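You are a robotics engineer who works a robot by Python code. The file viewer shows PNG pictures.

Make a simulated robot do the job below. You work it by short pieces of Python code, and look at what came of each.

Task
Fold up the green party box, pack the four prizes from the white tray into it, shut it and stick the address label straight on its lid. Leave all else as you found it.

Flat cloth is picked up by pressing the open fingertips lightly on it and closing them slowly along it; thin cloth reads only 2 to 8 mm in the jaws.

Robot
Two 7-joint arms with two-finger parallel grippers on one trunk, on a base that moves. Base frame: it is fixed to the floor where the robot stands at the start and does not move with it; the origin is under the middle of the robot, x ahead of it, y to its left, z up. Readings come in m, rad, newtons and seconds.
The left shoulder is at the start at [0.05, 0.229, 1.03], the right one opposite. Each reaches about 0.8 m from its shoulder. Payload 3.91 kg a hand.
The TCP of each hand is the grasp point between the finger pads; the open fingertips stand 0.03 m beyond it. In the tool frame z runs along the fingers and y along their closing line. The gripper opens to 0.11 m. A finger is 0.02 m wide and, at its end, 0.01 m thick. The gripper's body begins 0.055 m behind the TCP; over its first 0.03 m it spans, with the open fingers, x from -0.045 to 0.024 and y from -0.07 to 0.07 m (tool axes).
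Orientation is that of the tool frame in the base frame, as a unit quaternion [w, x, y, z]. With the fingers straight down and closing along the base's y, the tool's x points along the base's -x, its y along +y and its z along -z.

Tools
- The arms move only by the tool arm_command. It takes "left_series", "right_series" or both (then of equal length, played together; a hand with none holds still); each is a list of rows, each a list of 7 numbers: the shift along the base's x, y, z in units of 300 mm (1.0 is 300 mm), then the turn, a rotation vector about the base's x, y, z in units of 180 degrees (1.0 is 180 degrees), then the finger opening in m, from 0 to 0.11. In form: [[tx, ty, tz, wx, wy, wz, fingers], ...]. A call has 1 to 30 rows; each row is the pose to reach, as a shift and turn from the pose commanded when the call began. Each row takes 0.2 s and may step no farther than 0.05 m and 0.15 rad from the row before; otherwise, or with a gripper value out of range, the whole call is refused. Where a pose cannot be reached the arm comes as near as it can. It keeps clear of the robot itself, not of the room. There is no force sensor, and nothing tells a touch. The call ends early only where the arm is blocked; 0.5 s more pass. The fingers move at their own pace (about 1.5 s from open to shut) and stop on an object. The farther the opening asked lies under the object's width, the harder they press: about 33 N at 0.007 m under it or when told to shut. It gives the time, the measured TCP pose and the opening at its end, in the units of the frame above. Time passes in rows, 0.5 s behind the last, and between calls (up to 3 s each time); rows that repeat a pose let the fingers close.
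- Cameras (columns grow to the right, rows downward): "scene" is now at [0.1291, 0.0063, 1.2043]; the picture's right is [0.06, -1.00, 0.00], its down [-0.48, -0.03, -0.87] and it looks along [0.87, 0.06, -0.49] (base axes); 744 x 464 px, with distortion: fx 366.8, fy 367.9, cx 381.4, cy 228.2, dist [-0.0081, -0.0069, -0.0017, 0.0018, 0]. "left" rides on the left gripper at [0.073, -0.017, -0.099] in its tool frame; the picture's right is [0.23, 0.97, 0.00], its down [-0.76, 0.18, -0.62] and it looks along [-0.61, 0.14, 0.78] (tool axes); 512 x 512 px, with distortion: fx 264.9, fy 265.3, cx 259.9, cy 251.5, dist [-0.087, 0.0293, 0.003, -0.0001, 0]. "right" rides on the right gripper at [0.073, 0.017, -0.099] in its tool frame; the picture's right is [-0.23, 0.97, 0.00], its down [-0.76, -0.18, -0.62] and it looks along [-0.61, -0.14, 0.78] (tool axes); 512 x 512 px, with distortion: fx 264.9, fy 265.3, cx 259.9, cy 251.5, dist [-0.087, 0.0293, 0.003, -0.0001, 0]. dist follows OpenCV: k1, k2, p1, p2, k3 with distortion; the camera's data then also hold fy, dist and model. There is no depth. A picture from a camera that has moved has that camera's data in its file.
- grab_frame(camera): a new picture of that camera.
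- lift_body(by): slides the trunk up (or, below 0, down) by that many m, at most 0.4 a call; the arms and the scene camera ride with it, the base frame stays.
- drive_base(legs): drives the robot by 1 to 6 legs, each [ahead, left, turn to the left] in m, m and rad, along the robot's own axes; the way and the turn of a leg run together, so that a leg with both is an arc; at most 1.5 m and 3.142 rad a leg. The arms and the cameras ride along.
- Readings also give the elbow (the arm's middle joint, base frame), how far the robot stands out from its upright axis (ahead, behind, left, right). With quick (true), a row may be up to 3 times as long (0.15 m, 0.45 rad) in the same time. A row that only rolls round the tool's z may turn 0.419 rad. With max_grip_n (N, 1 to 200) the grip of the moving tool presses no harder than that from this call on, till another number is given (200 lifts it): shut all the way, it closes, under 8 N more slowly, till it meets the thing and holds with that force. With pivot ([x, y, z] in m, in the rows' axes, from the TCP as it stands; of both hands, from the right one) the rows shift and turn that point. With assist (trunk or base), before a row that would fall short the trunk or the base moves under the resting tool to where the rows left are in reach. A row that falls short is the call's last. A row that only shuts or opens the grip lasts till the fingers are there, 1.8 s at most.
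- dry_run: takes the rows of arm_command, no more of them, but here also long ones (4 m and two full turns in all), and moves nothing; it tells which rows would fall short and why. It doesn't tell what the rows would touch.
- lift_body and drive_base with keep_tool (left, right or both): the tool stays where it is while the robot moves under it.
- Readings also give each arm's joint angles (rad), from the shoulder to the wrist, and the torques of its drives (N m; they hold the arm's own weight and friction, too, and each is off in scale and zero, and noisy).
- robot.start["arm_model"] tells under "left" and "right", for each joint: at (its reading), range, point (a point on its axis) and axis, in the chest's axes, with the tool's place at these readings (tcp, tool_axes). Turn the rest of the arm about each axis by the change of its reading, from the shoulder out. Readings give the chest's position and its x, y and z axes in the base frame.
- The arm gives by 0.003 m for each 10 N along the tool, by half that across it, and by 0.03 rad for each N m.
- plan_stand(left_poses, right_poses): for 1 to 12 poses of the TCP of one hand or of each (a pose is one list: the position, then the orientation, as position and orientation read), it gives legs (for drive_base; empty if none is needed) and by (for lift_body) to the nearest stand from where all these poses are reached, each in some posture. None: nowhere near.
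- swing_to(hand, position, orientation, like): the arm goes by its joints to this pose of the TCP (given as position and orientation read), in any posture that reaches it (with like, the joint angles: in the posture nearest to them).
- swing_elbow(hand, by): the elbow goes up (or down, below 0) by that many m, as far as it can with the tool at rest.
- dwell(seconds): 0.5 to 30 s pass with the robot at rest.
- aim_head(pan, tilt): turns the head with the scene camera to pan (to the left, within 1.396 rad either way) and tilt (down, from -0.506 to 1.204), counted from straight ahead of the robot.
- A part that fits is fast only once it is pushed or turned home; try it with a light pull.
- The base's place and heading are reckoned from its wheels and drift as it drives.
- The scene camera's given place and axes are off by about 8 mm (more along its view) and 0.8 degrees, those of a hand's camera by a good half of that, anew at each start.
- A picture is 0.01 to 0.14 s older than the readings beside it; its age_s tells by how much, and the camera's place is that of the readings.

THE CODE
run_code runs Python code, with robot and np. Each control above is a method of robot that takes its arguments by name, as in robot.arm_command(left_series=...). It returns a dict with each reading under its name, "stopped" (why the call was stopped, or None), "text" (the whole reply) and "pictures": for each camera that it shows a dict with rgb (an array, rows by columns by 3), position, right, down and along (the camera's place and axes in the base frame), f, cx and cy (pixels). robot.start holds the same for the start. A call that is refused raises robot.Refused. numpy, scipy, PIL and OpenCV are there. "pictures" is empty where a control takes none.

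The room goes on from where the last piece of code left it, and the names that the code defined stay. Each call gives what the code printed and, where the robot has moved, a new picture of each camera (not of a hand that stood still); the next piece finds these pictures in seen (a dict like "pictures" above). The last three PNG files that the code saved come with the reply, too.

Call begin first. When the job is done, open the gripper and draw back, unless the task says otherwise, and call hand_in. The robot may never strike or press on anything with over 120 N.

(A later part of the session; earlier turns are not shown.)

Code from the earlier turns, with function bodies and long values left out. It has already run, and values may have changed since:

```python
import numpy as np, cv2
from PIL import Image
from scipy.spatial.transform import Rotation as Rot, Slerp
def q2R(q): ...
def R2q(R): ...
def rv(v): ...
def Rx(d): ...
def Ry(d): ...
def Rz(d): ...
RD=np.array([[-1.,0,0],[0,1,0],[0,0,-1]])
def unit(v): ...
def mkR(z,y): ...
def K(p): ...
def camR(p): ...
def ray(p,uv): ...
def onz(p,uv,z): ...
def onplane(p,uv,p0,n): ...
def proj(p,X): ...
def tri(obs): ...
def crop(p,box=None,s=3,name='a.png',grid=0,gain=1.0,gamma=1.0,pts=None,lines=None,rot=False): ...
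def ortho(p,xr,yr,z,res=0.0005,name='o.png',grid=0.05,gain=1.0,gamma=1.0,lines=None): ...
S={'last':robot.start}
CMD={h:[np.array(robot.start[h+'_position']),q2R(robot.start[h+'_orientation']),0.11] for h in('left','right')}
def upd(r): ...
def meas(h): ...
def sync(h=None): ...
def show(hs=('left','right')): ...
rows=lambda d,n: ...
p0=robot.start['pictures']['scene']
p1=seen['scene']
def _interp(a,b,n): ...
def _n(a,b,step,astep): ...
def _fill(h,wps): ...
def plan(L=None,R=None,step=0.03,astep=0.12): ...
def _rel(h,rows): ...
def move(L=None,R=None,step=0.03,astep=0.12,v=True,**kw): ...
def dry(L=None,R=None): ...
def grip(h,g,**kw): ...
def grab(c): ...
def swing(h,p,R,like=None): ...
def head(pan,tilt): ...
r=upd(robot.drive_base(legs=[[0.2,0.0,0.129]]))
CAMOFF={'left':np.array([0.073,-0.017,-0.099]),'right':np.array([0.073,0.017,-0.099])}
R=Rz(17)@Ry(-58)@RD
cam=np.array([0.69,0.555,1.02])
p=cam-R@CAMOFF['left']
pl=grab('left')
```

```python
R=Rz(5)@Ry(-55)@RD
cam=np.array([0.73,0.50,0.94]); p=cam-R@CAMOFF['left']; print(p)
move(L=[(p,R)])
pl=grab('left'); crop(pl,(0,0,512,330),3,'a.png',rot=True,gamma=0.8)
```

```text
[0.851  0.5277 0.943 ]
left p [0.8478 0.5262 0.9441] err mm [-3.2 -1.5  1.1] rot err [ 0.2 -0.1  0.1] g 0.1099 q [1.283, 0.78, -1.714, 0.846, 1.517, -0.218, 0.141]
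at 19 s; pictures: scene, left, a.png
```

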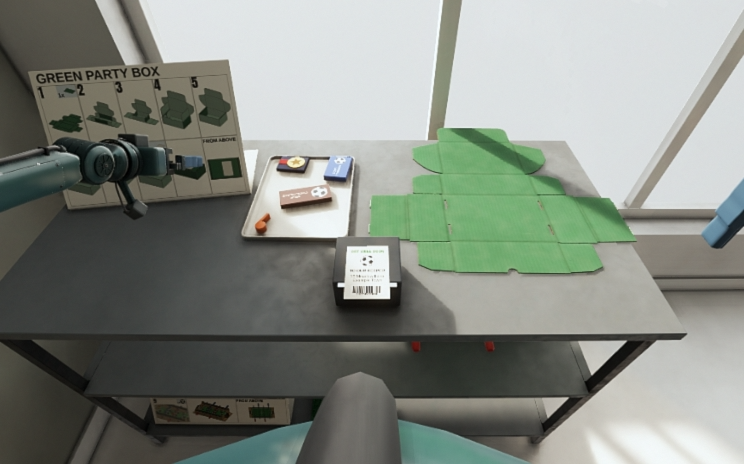

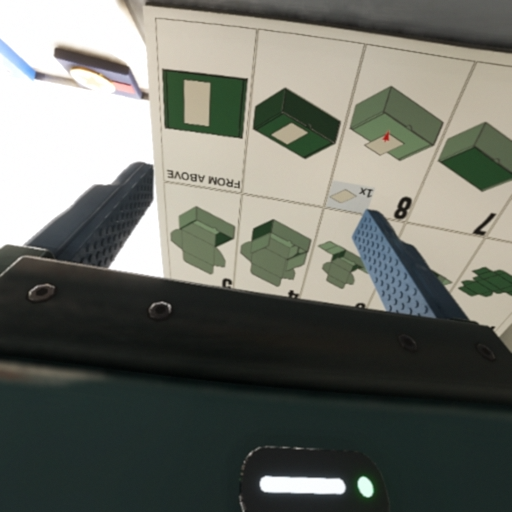

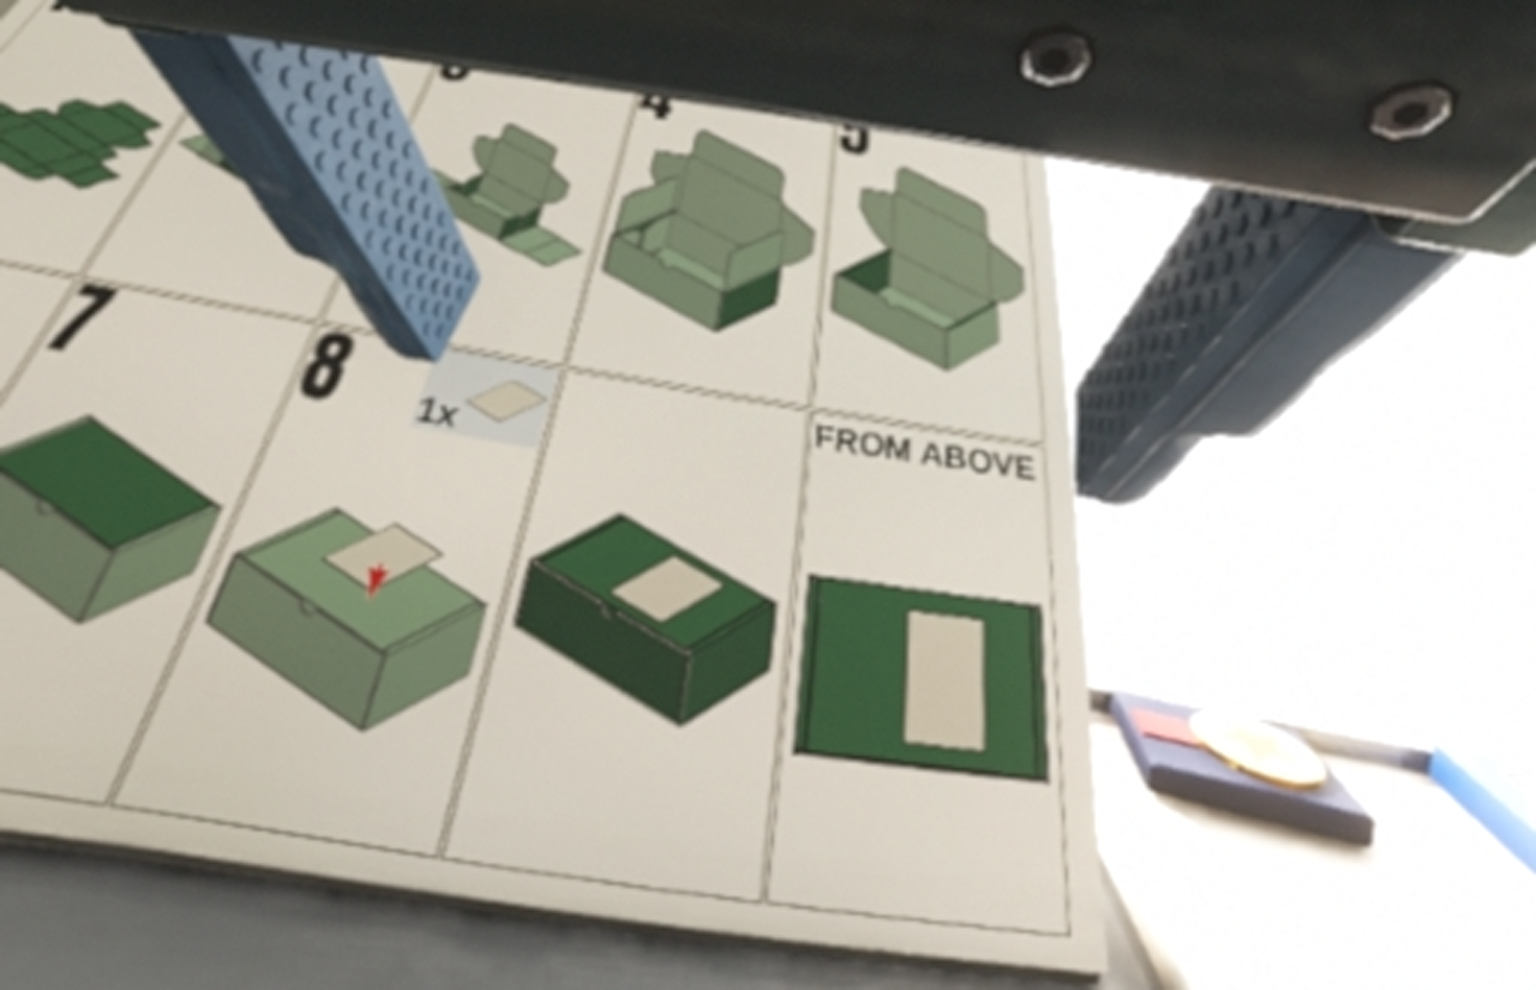

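```python
SHEET=pl
def rob():
    x,y,th=S['last']['robot x, y, heading']; return np.array([x,y,0]),rv([0,0,th])
o,Rr=rob()
move(L=[([0.65,0.50,1.02],None),(o+Rr@[0.35,0.42,1.05],Rr@RD)])
move(L=[(o+Rr@[0.12,0.50,0.95],Rr@RD)],R=[(o+Rr@[0.12,-0.50,0.95],Rr@Rz(-30)@RD)])
print(S['last']['stands out'])
```

```text
left p [0.4926 0.4694 1.05  ] err mm [-1.4  0.7  0. ] rot err [-0.   0.1 -0.3] g 0.1099 q [1.37, 1.559, -1.342, 2.04, 1.581, -1.599, 0.473]
left p [0.2544 0.5183 0.95  ] err mm [-1.6 -1.8  0. ] rot err [-0.   0.1 -0.3] g 0.1099 q [1.281, 2.344, -1.831, 2.288, 1.41, -1.087, -0.051]
right p [ 0.3763 -0.4719  0.9483] err mm [-1.4  0.6 -1.7] rot err [-0.  -0.1 -0.2] g 0.1101 q [1.421, 2.377, -1.883, 2.267, -1.759, 1.18, -2.702]
[0.295, 0.295, 0.566, 0.567]
at 26 s; pictures: scene, right, left
```

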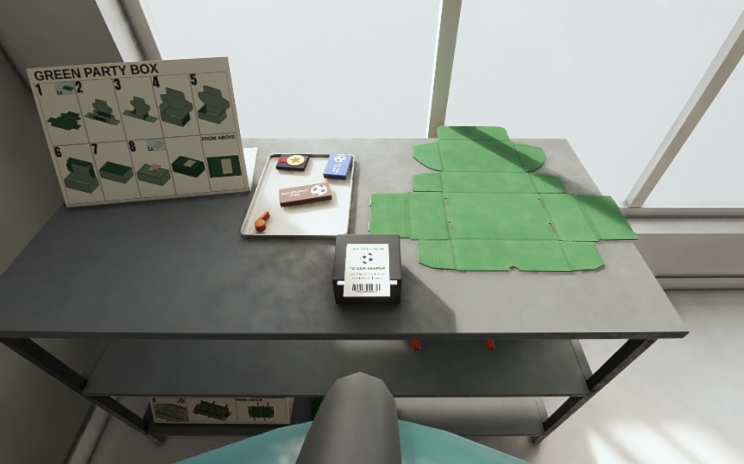

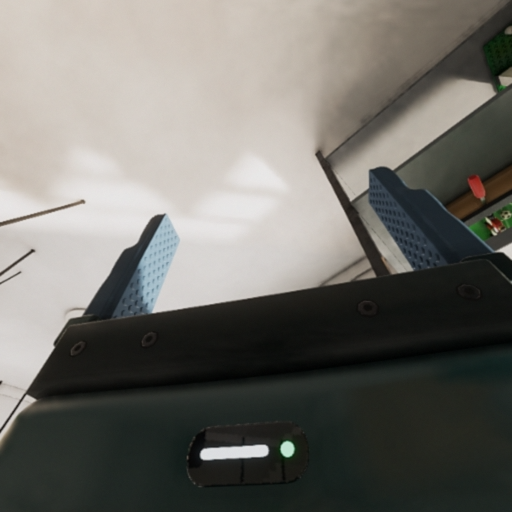

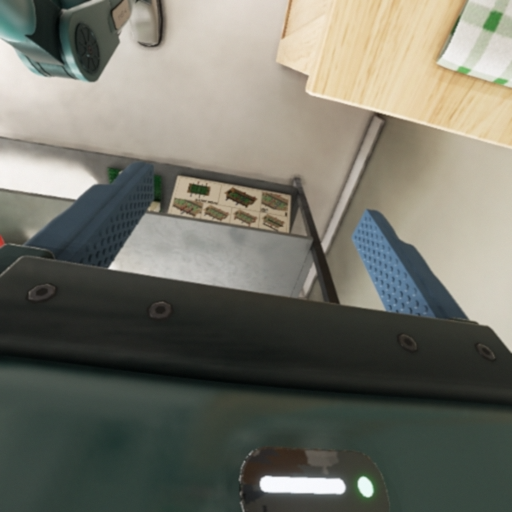

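```python
p2=seen['scene']
move(L=[(o+Rr@[0.36,0.38,1.08],Rr@RD)],R=[(o+Rr@[0.36,-0.38,1.08],Rr@RD)])
loc=lambda X:(np.array(X)-o)@Rr
print('handle',loc(tri([(p0,(402,354)),(p1,(399,409))])[0]))
print('edge',loc(onz(p2,[(10,331),(350,333),(688,332)],0.799)))
print('box',loc(onz(p2,[(445,194),(540,193),(450,241),(560,241)],0.80)))
```

```text
left p [0.5045 0.4292 1.0824] err mm [-4.3 -1.   2.4] rot err [-0.   0.1 -0.3] g 0.1099 q [1.454, 1.457, -1.318, 2.087, 1.628, -1.7, 0.623]
right p [ 0.6011 -0.3253  1.0804] err mm [-0.2 -1.1  0.4] rot err [ 0.   0.  -0.3] g 0.1101 q [1.539, 1.478, -1.414, 2.073, -1.513, 1.682, -2.536]
handle [ 0.5276 -0.0761  0.5387]
edge [[ 0.4275  0.6586  0.799 ]
 [ 0.4318  0.058   0.799 ]
 [ 0.434  -0.5277  0.799 ]]
box [[ 0.7986 -0.1483  0.8   ]
 [ 0.803  -0.3787  0.8   ]
 [ 0.6457 -0.1411  0.8   ]
 [ 0.6462 -0.3748  0.8   ]]
at 28 s; pictures: scene, right, left
```

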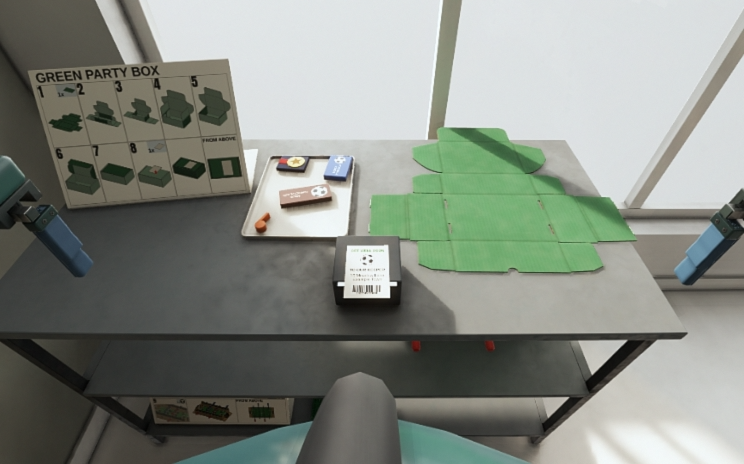

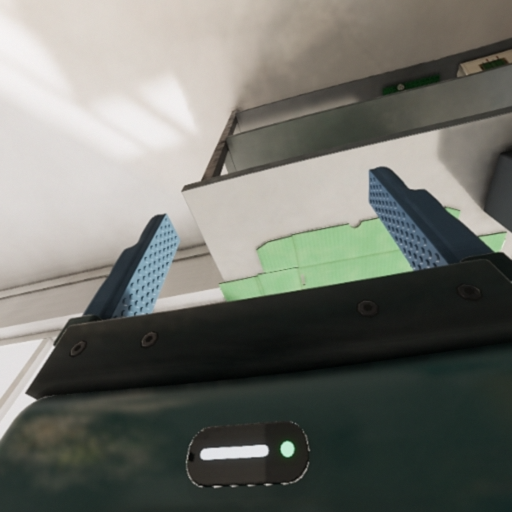

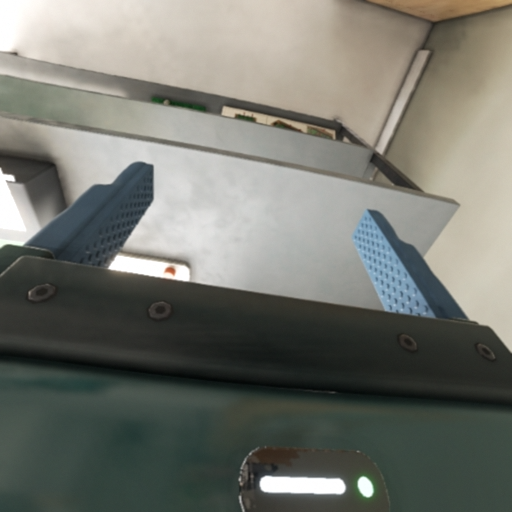

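```python
r=upd(robot.drive_base(legs=[[0,-0.25,0.006],[0.10,0,0]])); print(r['text']); sync()
o,Rr=rob()
head(0,0.85)
p3=grab('scene')
crop(p3,(160,60,600,340),3.4,'a.png',grid=20)
```

```text
t: 32.4
left_position: [0.6305, 0.1991, 1.0807]
left_orientation: [-0.001, -0.061, 0.998, 0.001]
left_grip_width: 0.1099
left_joint angles: [1.454, 1.459, -1.318, 2.087, 1.628, -1.698, 0.623]
left_joint torques: [7.8, 1.53, 5.67, -0.05, -0.08, -0.08, -0.19]
left_elbow: [0.358, 0.3269, 1.2332]
right_position: [0.729, -0.5543, 1.0818]
right_orientation: [0.0, -0.06, 0.998, 0.0]
right_grip_width: 0.1101
right_joint angles: [1.539, 1.48, -1.414, 2.073, -1.513, 1.682, -2.536]
right_joint torques: [6.31, 0.39, 6.84, -0.55, -0.07, -0.05, 0.07]
right_elbow: [0.4942, -0.7338, 1.2363]
trunk travel left (down, up): [-0.454, 0.049]
robot x, y, heading: [0.3299, -0.2167, 0.128]
stands out: [0.403, 0.295, 0.598, 0.598]
chest position: [0.325, -0.219, 1.2352]
chest axes: [[0.9916, 0.1297, 0.0004], [-0.1297, 0.9916, 0.0], [-0.0004, 0.0, 1.0]]
head pan, tilt: [0.0, 0.798]
at 33 s; pictures: scene, right, left, a.png
```

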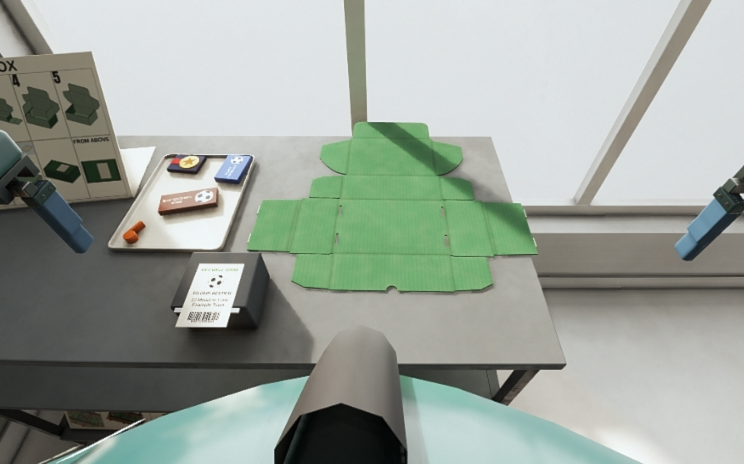

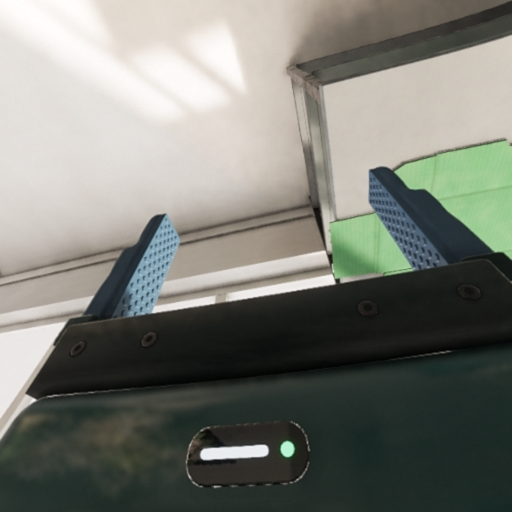

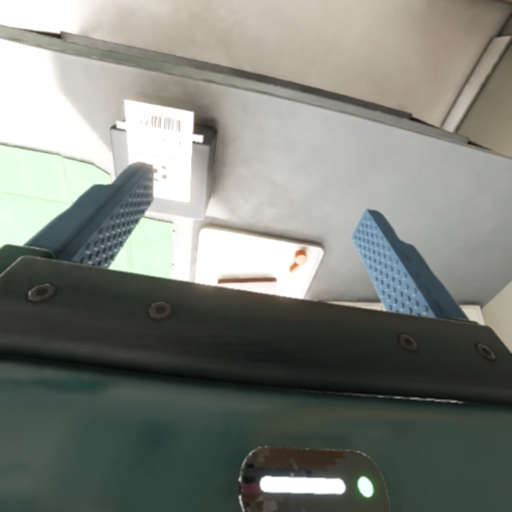

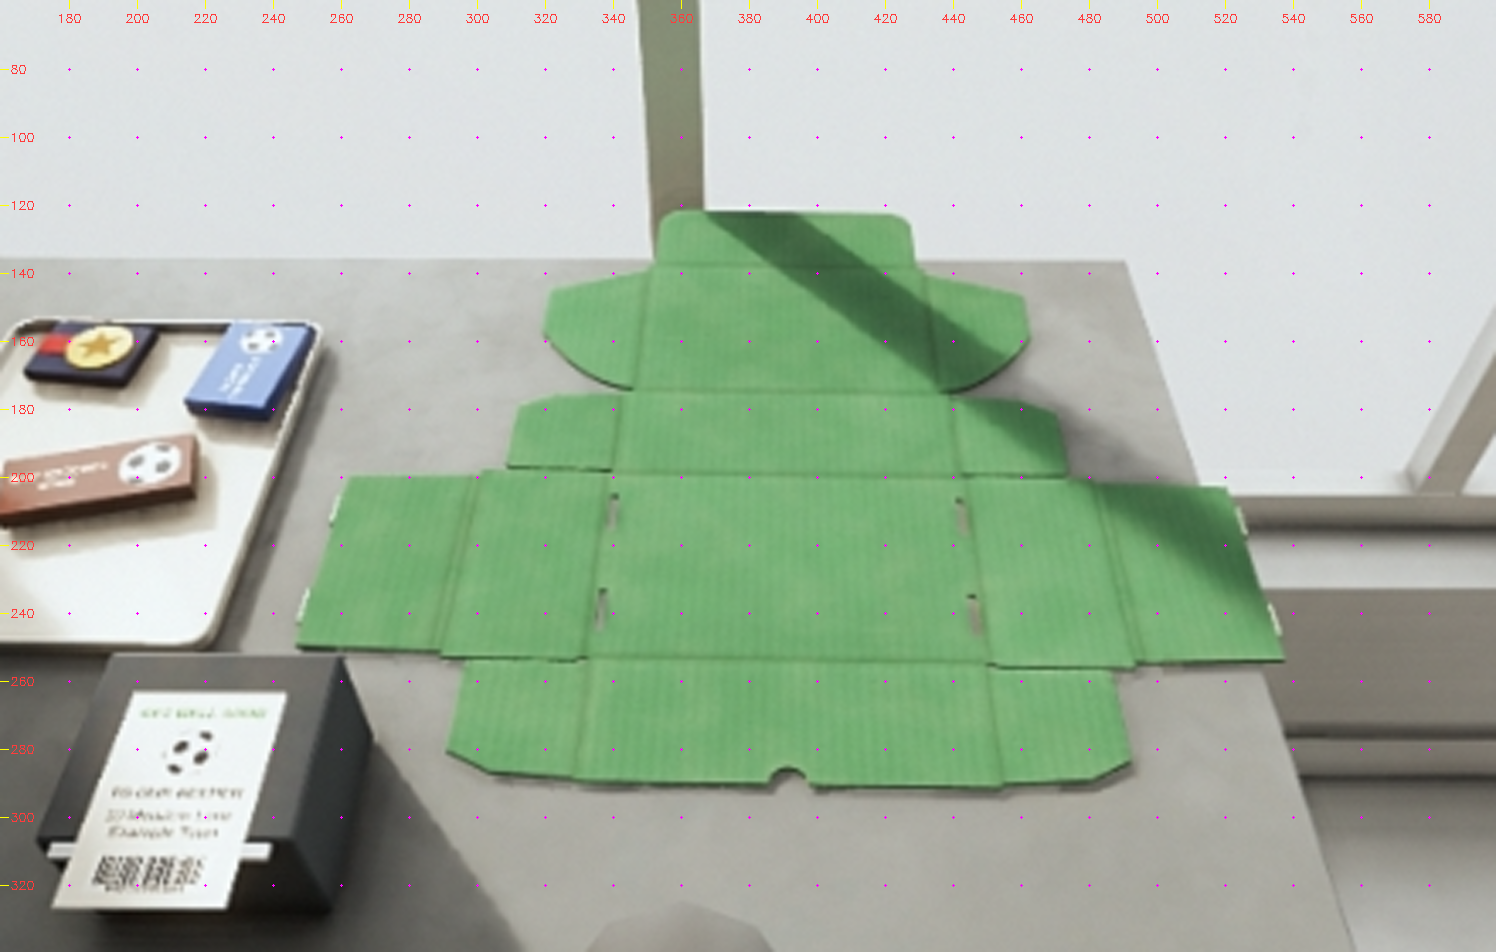

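```python
lib3 = r'''
WO=np.array([0.3299,-0.2167,0.]); WR=rv([0,0,0.128])
def toW(p): return (np.array(p,float)-WO)@WR
def toB(p): return WO+WR@np.array(p,float)
CAL={c:(np.zeros(3),np.zeros(3)) for c in('scene','left','right')}   # shift, rotvec in camera axes
def recal(q):
    t,w=CAL[q['cam']]; R=q['R0']; q['position']=q['p0']+R@t; R=R@rv(w)
    q['right'],q['down'],q['along']=R[:,0],R[:,1],R[:,2]; return q
def wpic(p,c):
    q=dict(p); q['cam']=c; q['p0']=toW(p['position']); 
    R=WR.T@camR(p); u,_,vt=np.linalg.svd(R); q['R0']=u@vt
    q['hands']={h:(*meas(h),S['last'][h+'_grip_width']) for h in('left','right')}
    return recal(q)
def meas(h):
    r=S['last']; return toW(r[h+'_position']),WR.T@q2R(r[h+'_orientation'])
def _rel(h,rows):
    p0,R0,_=CMD[h]
    return [[*map(float,WR@(p-p0)/0.3),*map(float,WR@Rot.from_matrix(R@R0.T).as_rotvec()/np.pi),float(g)] for p,R,g in rows]
def grab(c):
    r=robot.grab_frame(camera=c)
    if 'left_position' in r: upd(r)
    return wpic(r['pictures'][c],c)
def sn(c): return wpic(seen[c],c)
def swing(h,p,R,like=None):
    kw={} if like is None else {'like':[float(x) for x in like]}
    r=upd(robot.swing_to(hand=h,position=[float(x) for x in toB(p)],orientation=R2q(WR@R),**kw))
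    CMD[h][0]=np.array(p,float); CMD[h][1]=np.array(R); show([h])
    if r['stopped']: sync(h); raise RuntimeError('stopped')
    return r
def lookpose(h,cam,R): return (np.array(cam,float)-R@CAMOFF[h],R)
'''
open('lib3.py','w').write(lib3); exec(lib3)
sync()
P={}
P['s0']=grab('scene')
ortho(P['s0'],(0.3,1.1),(-0.4,0.6),0.80,res=0.0007,name='a.png')
R=Ry(15)@RD
move(R=[lookpose('right',[0.58,-0.03,1.15],R)])
P['r0']=grab('right'); print(P['r0']['position'])
crop(P['r0'],(0,0,512,330),3,'b.png',rot=True)
```

```text
right p [ 0.5957 -0.0807  1.0399] err mm [-29.2 -33.7   4.4] rot err [-0.1 -1.6  0.1] g 0.1101 q [1.546, -0.143, -1.508, 0.204, -1.56, 1.78, -2.784]
[ 0.5471 -0.0639  1.152 ]
at 37 s; pictures: scene, right, a.png, b.png
```

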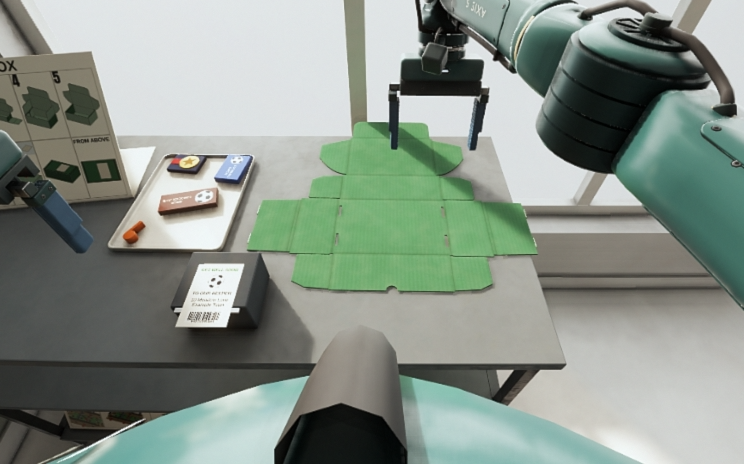

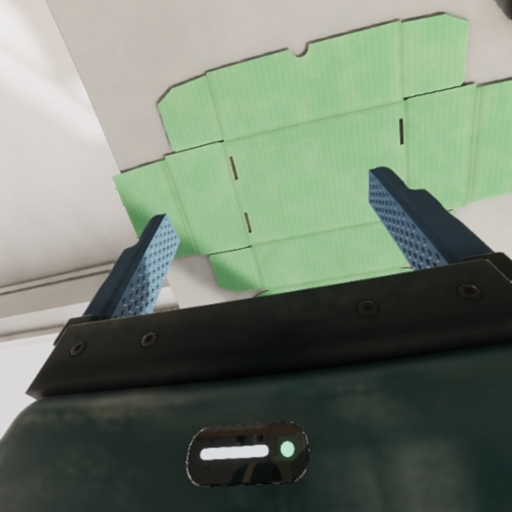

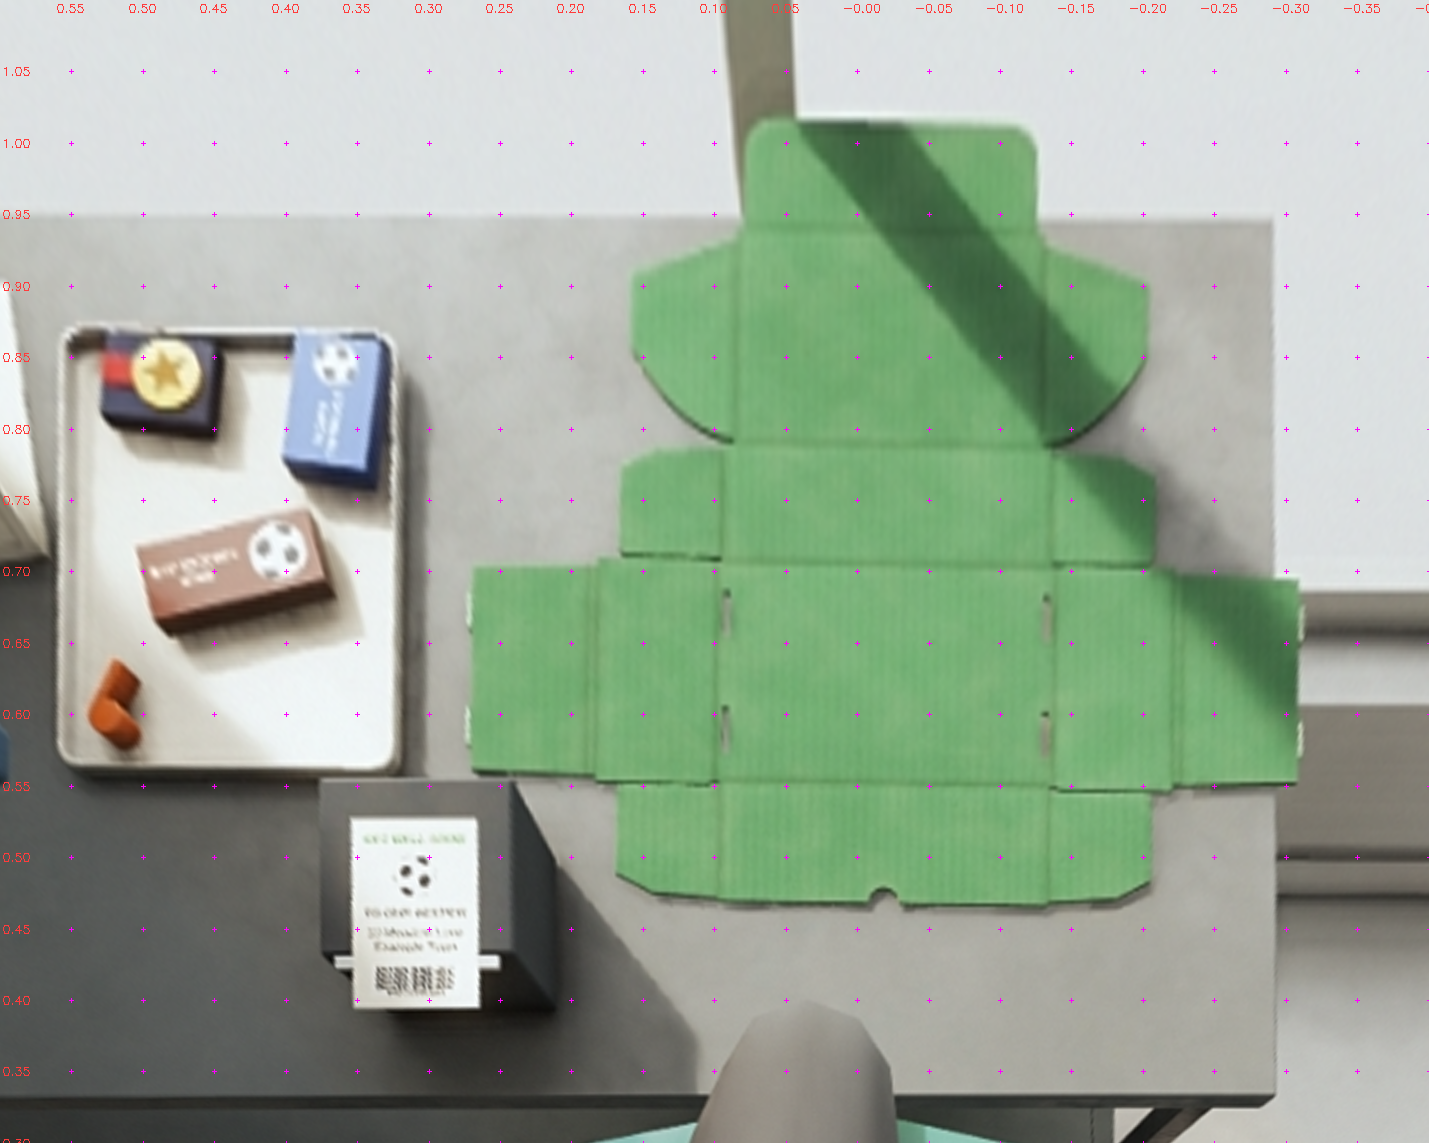

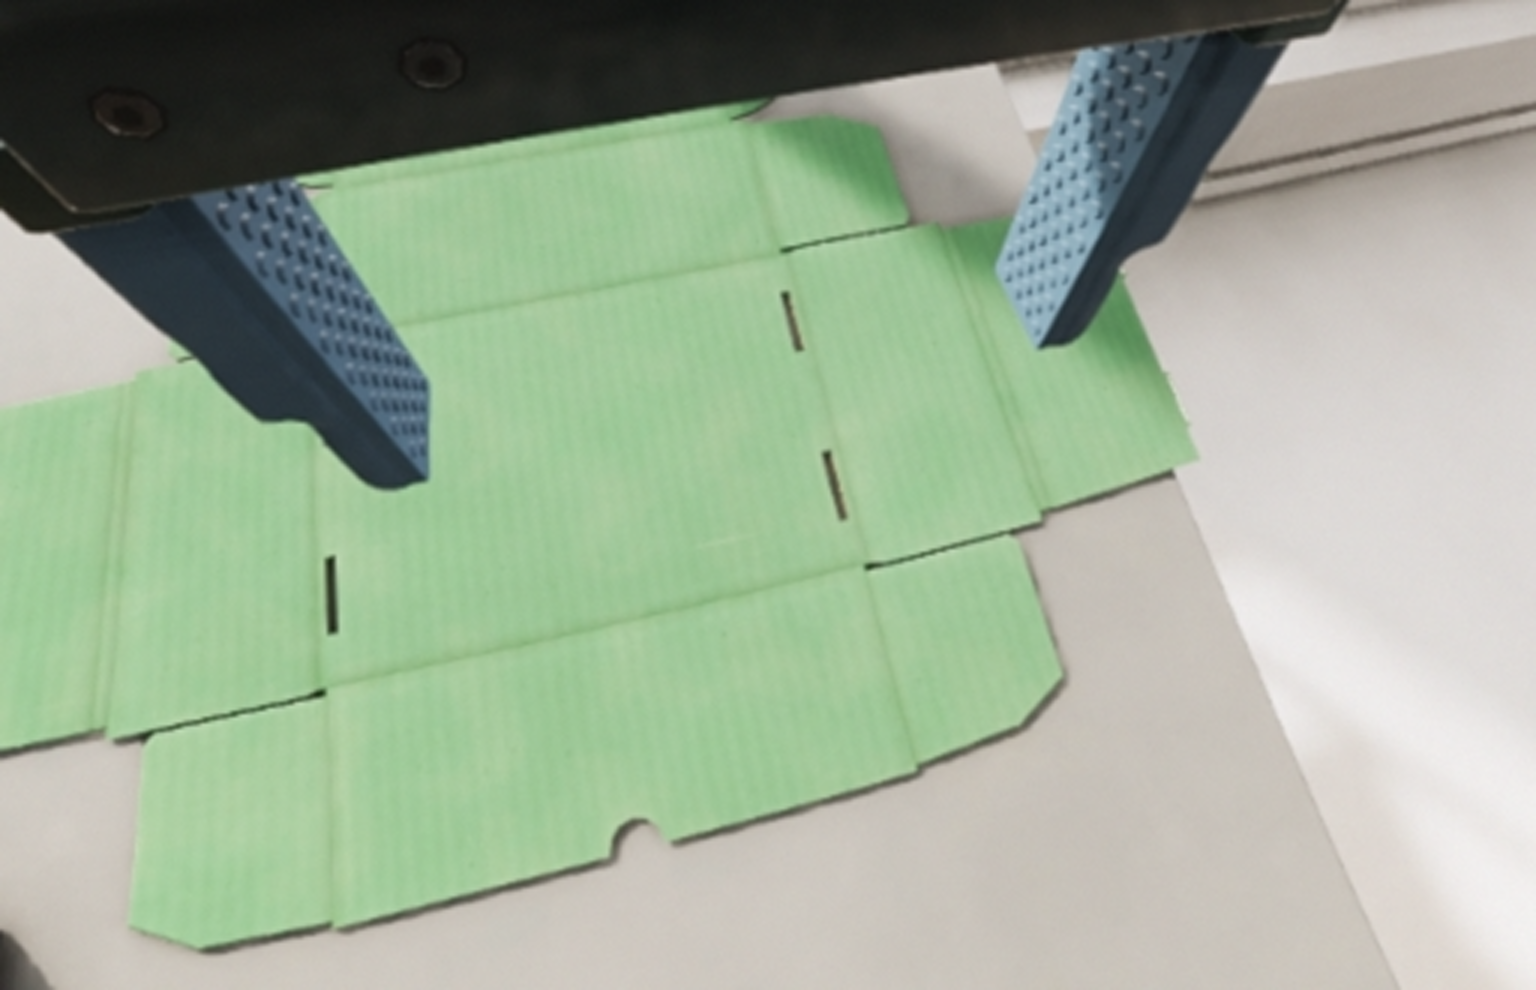

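```python
print(S['last']['text']); print(S['last'].keys())
r=move(R=[([0.52,-0.12,1.04],RD)]); print(r['text'])
lib4 = r'''
from scipy.optimize import least_squares
AM=robot.start['arm_model']
def chest():
    r=S['last']; return toW(r['chest position']), WR.T@np.array(r['chest axes']).T
def fkc(h,q,full=False):
    m=AM[h]; R=np.eye(3); t=np.zeros(3); pts=[]; axs=[]
    for i in range(7):
        a=unit(m['axis'][i]); p=np.array(m['point'][i]); pts.append(R@p+t); axs.append(R@a)
        Ri=rv(a*(q[i]-m['at'][i])); t=t+R@(p-Ri@p); R=R@Ri
    T=R@np.array(m['tcp'])+t; RT=R@np.array(m['tool_axes']).T
    return (T,RT,np.array(pts),np.array(axs)) if full else (T,RT)
def ik(h,p,R,q0=None,c=None):
    if c is None: c=chest()[0]
    if q0 is None: q0=S['last'][h+'_joint angles']
    lo,hi=np.array(AM[h]['range']).T; q=np.clip(np.array(q0,float),lo,hi); p=np.array(p)-c
    for it in range(60):
        T,RT,pts,axs=fkc(h,q,True)
        e=np.r_[p-T,0.2*Rot.from_matrix(R@RT.T).as_rotvec()]
        if np.linalg.norm(e)<1e-4: break
        J=np.vstack([np.cross(axs,T-pts).T,0.2*axs.T]); free=np.ones(7,bool)
        for k in range(4):
            Jf=J*free; dq=Jf.T@np.linalg.solve(Jf@Jf.T+2e-4*np.eye(6),e)
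            bad=((q<=lo+1e-6)&(dq<0))|((q>=hi-1e-6)&(dq>0))
            if not bad.any(): break
            free&=~bad
        q=np.clip(q+dq*min(1,0.3/max(1e-9,np.abs(dq).max())),lo,hi)
    return q,np.linalg.norm(e)
def reach(h,p,R,c=None):
    if c is None: c=chest()[0]
    sh=c+np.array([0.05,0.229 if h=='left' else -0.229,0]); return np.linalg.norm(np.array(p)-R[:,2]*0.19-sh)
def chk(h,wps,c=None,q0=None,v=True):
    rows=plan(**{h[0].upper():wps})[h]; q=q0; worst=0; out=[]
    for p,R,g in rows:
        q,e=ik(h,p,R,q,c); worst=max(worst,e); out.append((e,reach(h,p,R,c),q))
    if v: print(h,'worst err mm %.1f'%(worst*1000),'max reach %.3f'%max(o[1] for o in out),'q end',np.round(q,2))
    return out
'''
open('lib4.py','w').write(lib4); exec(lib4)
c,Rc=chest(); print(c,Rc)
for h in('left','right'):
    T,RT=fkc(h,S['last'][h+'_joint angles']); print(c+Rc@T,meas(h)[0])
m=AM['left']['point']; print(np.linalg.norm(np.subtract(m[3],m[1])),np.linalg.norm(np.subtract(m[5],m[3])))
```

```text
t: 36.9
left_position: [0.6308, 0.201, 1.0819]
left_orientation: [-0.001, -0.061, 0.998, 0.001]
left_grip_width: 0.1099
left_joint angles: [1.452, 1.459, -1.316, 2.087, 1.627, -1.698, 0.623]
left_joint torques: [7.68, 2.29, 5.66, -0.55, -0.01, -0.05, -0.3]
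left_elbow: [0.3586, 0.3235, 1.2342]
right_position: [0.931, -0.2207, 1.0399]
right_orientation: [-0.116, -0.064, 0.991, -0.008]
right_grip_width: 0.1101
right_joint angles: [1.546, -0.143, -1.508, 0.204, -1.56, 1.78, -2.784]
right_joint torques: [18.0, 0.52, 2.17, 0.3, -0.05, 0.16, 0.09]
right_elbow: [0.6991, -0.3375, 1.2285]
right hand out of reach, approached as far as the arm can: row 14 (row 14: the arm is stretched; short by 0.018 m and 0.017 rad)
right joints allow a turn about the tool's z of: [5.76, -0.175]
trunk travel left (down, up): [-0.454, 0.049]
robot x, y, heading: [0.3302, -0.2166, 0.128]
stands out: [0.693, 0.295, 0.598, 0.295]
chest position: [0.3266, -0.219, 1.2331]
chest axes: [[0.9916, 0.1297, 0.0], [-0.1297, 0.9916, -0.0003], [0.0, 0.0003, 1.0]]
head pan, tilt: [0.0, 0.85]
dict_keys(['stopped', 'text', 't', 'left_position', 'left_orientation', 'left_grip_width', 'left_joint angles', 'left_joint torques', 'left_elbow', 'right_position', 'right_orientation', 'right_grip_width', 'right_joint angles', 'right_joint torques', 'right_elbow', 'right hand out of reach, approached as far as the arm can', "right joints allow a turn about the tool's z of", 'trunk travel left (down, up)', 'robot x, y, heading', 'stands out', 'chest position', 'chest axes', 'head pan, tilt', 'pictures'])
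right p [ 0.4893 -0.1551  1.0453] err mm [-30.7 -35.1   5.3] rot err [-0.2 -1.6 -0.2] g 0.1101 q [1.506, 0.637, -1.492, 1.649, -1.646, 1.602, -2.128]
t: 38.6
left_position: [0.6307, 0.2006, 1.0817]
left_orientation: [-0.001, -0.061, 0.998, 0.0]
left_grip_width: 0.1099
left_joint angles: [1.442, 1.461, -1.323, 2.089, 1.62, -1.684, 0.621]
left_joint torques: [8.08, 1.72, 5.75, 0.04, 0.01, -0.21, -0.23]
left_elbow: [0.3608, 0.3239, 1.2363]
right_position: [0.835, -0.3081, 1.0453]
right_orientation: [0.014, -0.062, 0.998, -0.001]
right_grip_width: 0.1101
right_joint angles: [1.506, 0.637, -1.492, 1.649, -1.646, 1.602, -2.128]
right_joint torques: [14.1, -0.22, 7.52, -0.36, -0.03, 0.03, 0.02]
right_elbow: [0.6839, -0.5708, 1.2195]
right joints allow a turn about the tool's z of: [5.061, -0.873]
trunk travel left (down, up): [-0.454, 0.049]
robot x, y, heading: [0.3302, -0.2166, 0.128]
stands out: [0.536, 0.295, 0.598, 0.461]
chest position: [0.3268, -0.2179, 1.2393]
chest axes: [[0.9915, 0.1298, 0.0001], [-0.1298, 0.9915, 0.0], [-0.0001, 0.0, 1.0]]
head pan, tilt: [0.0, 0.85]
[-0.0032 -0.0008  1.2393] [[ 1.     -0.0022 -0.0001]
 [ 0.0022  1.      0.    ]
 [ 0.0001  0.      1.    ]]
[0.3516 0.3757 1.0815] [0.3516 0.3755 1.0817]
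[ 0.4899 -0.1547  1.0464] [ 0.4893 -0.1551  1.0453]
0.31064407285509243 0.30066717479631866
at 39 s; pictures: scene, right
```

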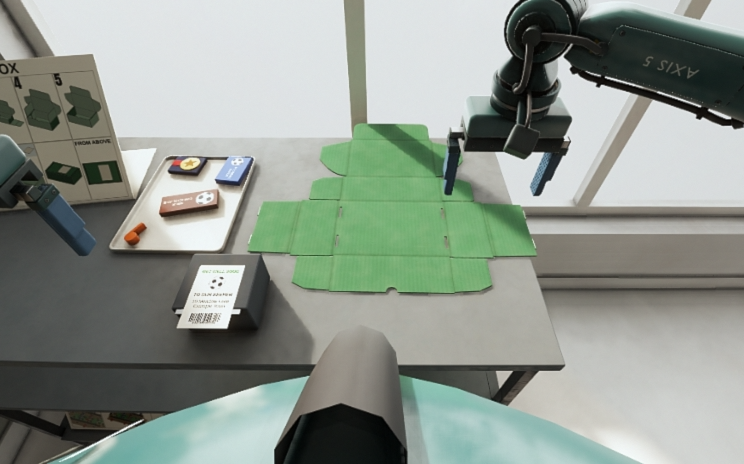

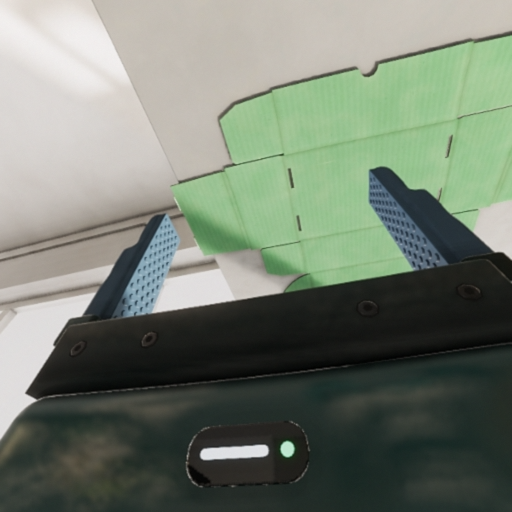

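```python
lib5 = r'''
KNOWN={'stopped','text','t','trunk travel left (down, up)','robot x, y, heading','stands out','chest position','chest axes','head pan, tilt','pictures'}
def odd(r): return {k:v for k,v in r.items() if k not in KNOWN and not k.startswith(('left_','right_')) and 'joints allow' not in k}
def move(L=None,R=None,step=0.03,astep=0.12,v=True,check=True,**kw):
    rows=plan(L,R,step,astep); n=len(next(iter(rows.values()))); i=0
    if check:
        for h in rows:
            m=max(reach(h,p,RR) for p,RR,g in rows[h])
            if m>0.606: raise RuntimeError('%s would be stretched: %.3f'%(h,m))
    while i<n:
        j=min(n,i+30)
        for h in rows:
            for k in range(i,j):
                if Rot.from_matrix(rows[h][k][1]@CMD[h][1].T).magnitude()>2.9: j=k; break
        r=upd(robot.arm_command(**{h+'_series':_rel(h,rows[h][i:j]) for h in rows},**kw))
        for h in rows: CMD[h]=list(rows[h][j-1])
        od=odd(r)
        if od: print('NOTE',od)
        if r['stopped'] or any('reach' in k or 'short' in str(x) for k,x in od.items()):
            print('STOPPED in rows',i,j,'of',n,':',r['stopped']); show(list(rows)); 
            for h in rows: sync(h)
            raise RuntimeError('stopped')
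        i=j
    if v: show(list(rows))
    return r
def lift(by,keep=None):
    kw={'keep_tool':keep} if keep else {}
    r=upd(robot.lift_body(by=by,**kw)); 
    if odd(r) or r['stopped']: print(odd(r),r['stopped'])
    for h in('left','right'):
        if keep not in(h,'both'): sync(h)
    print('chest',chest()[0]); return r
'''
open('lib5.py','w').write(lib5); exec(lib5)
sync()
P['r1']=grab('right')
lift(-0.10,'both'); sync()
for k,(cam,R) in {'r2':([0.50,-0.10,1.06],Ry(5)@RD),'r3':([0.47,0.0,1.03],Rz(20)@Ry(-5)@RD),'r4':([0.56,-0.22,1.04],Rz(70)@Ry(0)@RD),'r5':([0.42,-0.14,1.0],Rz(10)@Ry(-15)@RD)}.items():
    move(R=[lookpose('right',cam,R)]); P[k]=grab('right')
Image.fromarray(np.vstack([np.hstack([P[k]['rgb'][:330] for k in ks]) for ks in(('r2','r3'),('r4','r5'))])).save('a.png')
```

```text
chest [-0.0034 -0.0013  1.1419]
right p [ 0.5628 -0.1187  0.9549] err mm [-1.3 -1.7 -0.1] rot err [-0.   0.3 -0.1] g 0.1101 q [1.531, 0.323, -1.484, 1.075, -1.58, 1.686, -2.384]
right p [0.5493 0.011  0.937 ] err mm [-3.  -0.9 -0.7] rot err [-0.2  0.   0.1] g 0.1101 q [1.513, 0.091, -1.52, 1.1, -1.696, 1.518, -2.484]
NOTE {'right hand out of reach, approached as far as the arm can': 'row 4 (row 4: joint 7 at its end (1 is at the shoulder); short by 0.011 m and 0.052 rad)'}
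STOPPED in rows 0 8 of 8 : None
right p [ 0.5703 -0.0635  0.9401] err mm [-30.7  93.7  -0.9] rot err [  2.1  -2.1 -28.1] g 0.1101 q [1.559, 0.241, -1.578, 1.103, -1.593, 1.508, -3.007]
Traceback (most recent call last):
  File "code16", line 40, in <module>
    move(R=[lookpose('right',cam,R)]); P[k]=grab('right')
    ~~~~^^^^^^^^^^^^^^^^^^^^^^^^^^^^^
RuntimeError: stopped
at 45 s; pictures: scene, right
```

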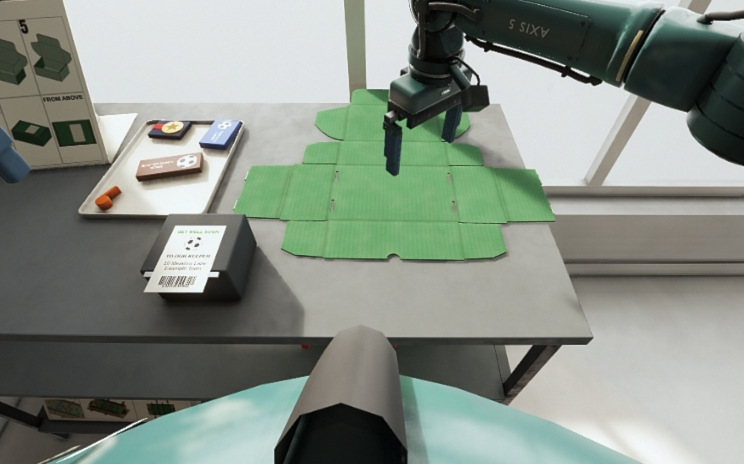

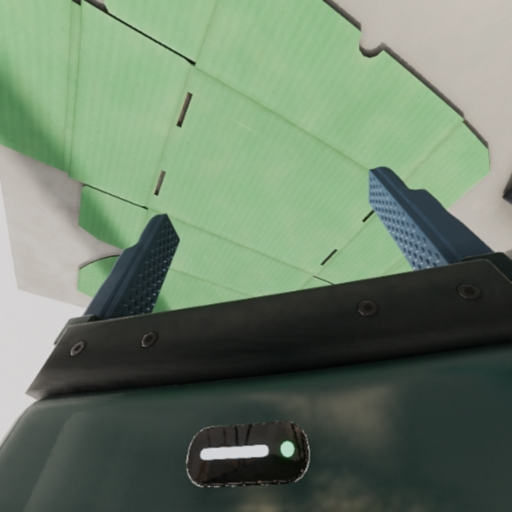

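```python
P['r4']=grab('right')
for k,(cam,R) in {'r5':([0.44,-0.12,1.02],Rz(0)@Ry(-15)@RD),'r6':([0.56,0.06,1.05],Rz(-70)@RD),'r7':([0.66,-0.02,1.03],Rz(-140)@RD),'r8':([0.62,-0.10,1.06],Ry(-25)@Rz(-180)@RD)}.items():
    w=[lookpose('right',cam,R)]; print(k,w[0][0]); chk('right',w)
    move(R=w); P[k]=grab('right')
Image.fromarray(np.vstack([np.hstack([P[k]['rgb'][:330] for k in ks]) for ks in(('r2','r3','r5'),('r6','r7','r8'))])).save('a.png')
```

```text
r5 [ 0.5361 -0.137   0.9433]
right worst err mm 0.0 max reach 0.527 q end [ 1.57  0.58 -1.6   1.61 -1.8   1.41 -2.08]
right p [ 0.5373 -0.1381  0.9409] err mm [ 1.1 -1.1 -2.4] rot err [ 0.2 -0.1  0.1] g 0.1101 q [1.559, 0.59, -1.595, 1.613, -1.806, 1.403, -2.093]
r6 [ 0.569  -0.0144  0.951 ]
right worst err mm 0.0 max reach 0.566 q end [ 1.54  0.05 -1.5   0.91 -1.63  1.61 -1.06]
right p [ 0.5702 -0.0151  0.9493] err mm [ 1.2 -0.7 -1.7] rot err [-0.1 -0.1 -0.3] g 0.1101 q [1.541, 0.056, -1.501, 0.913, -1.639, 1.609, -1.061]
r7 [ 0.5932 -0.0539  0.931 ]
right worst err mm 0.0 max reach 0.575 q end [ 1.51  0.09 -1.49  0.82 -1.67  1.58  0.03]
right p [ 0.5944 -0.0545  0.9286] err mm [ 1.3 -0.6 -2.4] rot err [-0.3  0.  -0.2] g 0.1101 q [1.508, 0.091, -1.499, 0.819, -1.665, 1.58, 0.031]
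r8 [ 0.5957 -0.083   0.9394]
right worst err mm 0.0 max reach 0.562 q end [ 1.49  0.38 -1.54  1.4  -2.02  1.34  1.06]
right p [ 0.6    -0.0817  0.9373] err mm [ 4.3  1.3 -2.1] rot err [-0.1 -0.2 -0.2] g 0.1101 q [1.485, 0.379, -1.532, 1.388, -2.032, 1.339, 1.059]
at 54 s; pictures: scene, right, a.png
```

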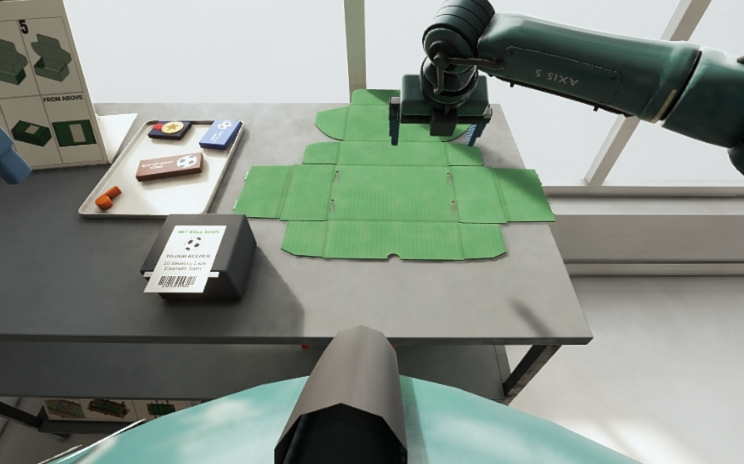

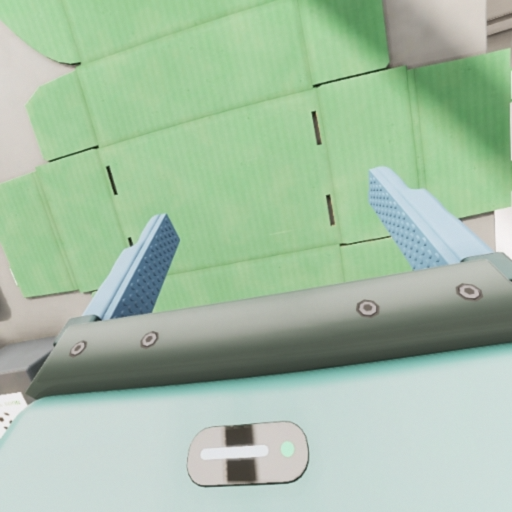

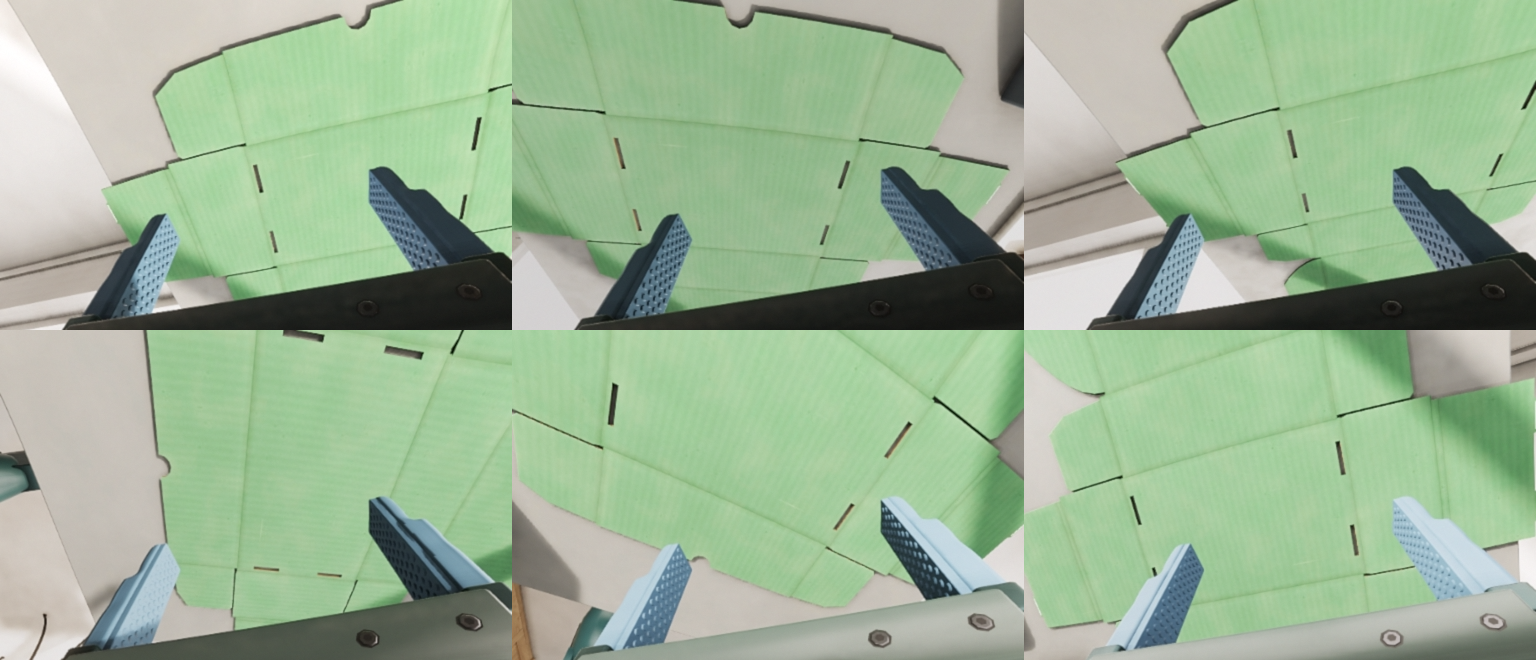

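```python
RU=Rz(180)@RD
move(R=[([0.45,-0.40,1.02],Ry(-25)@Rz(-170)@RD)])
P['s1']=grab('scene')
for k,(cam,R) in {'l1':([0.44,0.12,1.04],Ry(-10)@RD),'l2':([0.47,-0.02,1.04],Rz(-10)@Ry(-5)@RD),'l3':([0.53,0.10,1.04],Rz(-60)@RD),'l4':([0.65,0.12,1.04],Ry(-10)@Rz(-125)@RD),'l5':([0.52,-0.08,1.04],Rz(60)@RD),'l6':([0.63,-0.06,1.04],Ry(-10)@Rz(120)@RD)}.items():
    w=[lookpose('left',cam,R)]
    if k=='l5': w=[([0.55,0.05,0.96],RD)]+w
    print(k,w[-1][0]); chk('left',w)
    move(L=w); P[k]=grab('left')
Image.fromarray(np.vstack([np.hstack([P[k]['rgb'][:330] for k in ks]) for ks in(('l1','l2','l3'),('l4','l5','l6'))])).save('a.png')
```

```text
right p [ 0.4512 -0.3988  1.0176] err mm [ 1.2  1.2 -2.4] rot err [-0.1 -0.2 -0.3] g 0.1101 q [1.532, 1.443, -1.354, 1.979, -1.731, 1.36, 0.377]
l1 [0.5291 0.137  0.9552]
left worst err mm 0.0 max reach 0.458 q end [ 1.47  0.57 -1.41  1.58  1.34 -1.58  0.99]
left p [0.5284 0.1372 0.9551] err mm [-0.6  0.2 -0.1] rot err [-0.1 -0.1  0. ] g 0.1099 q [1.45, 0.564, -1.395, 1.576, 1.323, -1.585, 0.988]
l2 [ 0.5531 -0.0174  0.9477]
left worst err mm 0.0 max reach 0.547 q end [ 1.48  0.05 -1.42  1.06  1.36 -1.59  0.82]
left p [ 0.553  -0.0183  0.9474] err mm [-0.1 -1.  -0.3] rot err [ 0.2 -0.2  0.2] g 0.1099 q [1.482, 0.045, -1.417, 1.047, 1.353, -1.597, 0.81]
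l3 [0.5812 0.0453 0.941 ]
left worst err mm 0.0 max reach 0.565 q end [ 1.5   0.12 -1.44  0.92  1.44 -1.63 -0.26]
left p [0.5818 0.043  0.941 ] err mm [ 0.6 -2.3  0. ] rot err [-0.2 -0.  -0.1] g 0.1099 q [1.496, 0.113, -1.447, 0.909, 1.442, -1.614, -0.264]
l4 [0.6397 0.0505 0.9377]
left worst err mm 0.0 max reach 0.587 q end [ 1.52  0.03 -1.51  0.7   1.38 -1.43 -1.52]
left p [0.6395 0.0499 0.9386] err mm [-0.2 -0.6  0.9] rot err [-0.1  0.2  0.1] g 0.1099 q [1.508, 0.016, -1.461, 0.661, 1.344, -1.45, -1.538]
l5 [ 0.5418 -0.0083  0.941 ]
left worst err mm 0.0 max reach 0.584 q end [ 1.4   0.05 -1.29  1.05  1.28 -1.72  2.  ]
left p [ 0.5431 -0.0092  0.9398] err mm [ 1.3 -0.9 -1.2] rot err [ 0.3 -0.  -0. ] g 0.1099 q [1.443, 0.045, -1.368, 1.028, 1.356, -1.676, 2.005]
l6 [ 0.5967 -0.0053  0.9336]
left worst err mm 0.0 max reach 0.567 q end [ 1.42  0.   -1.34  0.9   1.18 -1.54  2.95]
left p [ 0.5981 -0.0059  0.934 ] err mm [ 1.4 -0.6  0.4] rot err [-0.1  0.3 -0. ] g 0.1099 q [1.429, -0.003, -1.344, 0.88, 1.189, -1.541, 2.946]
at 74 s; pictures: scene, right, left, a.png
```

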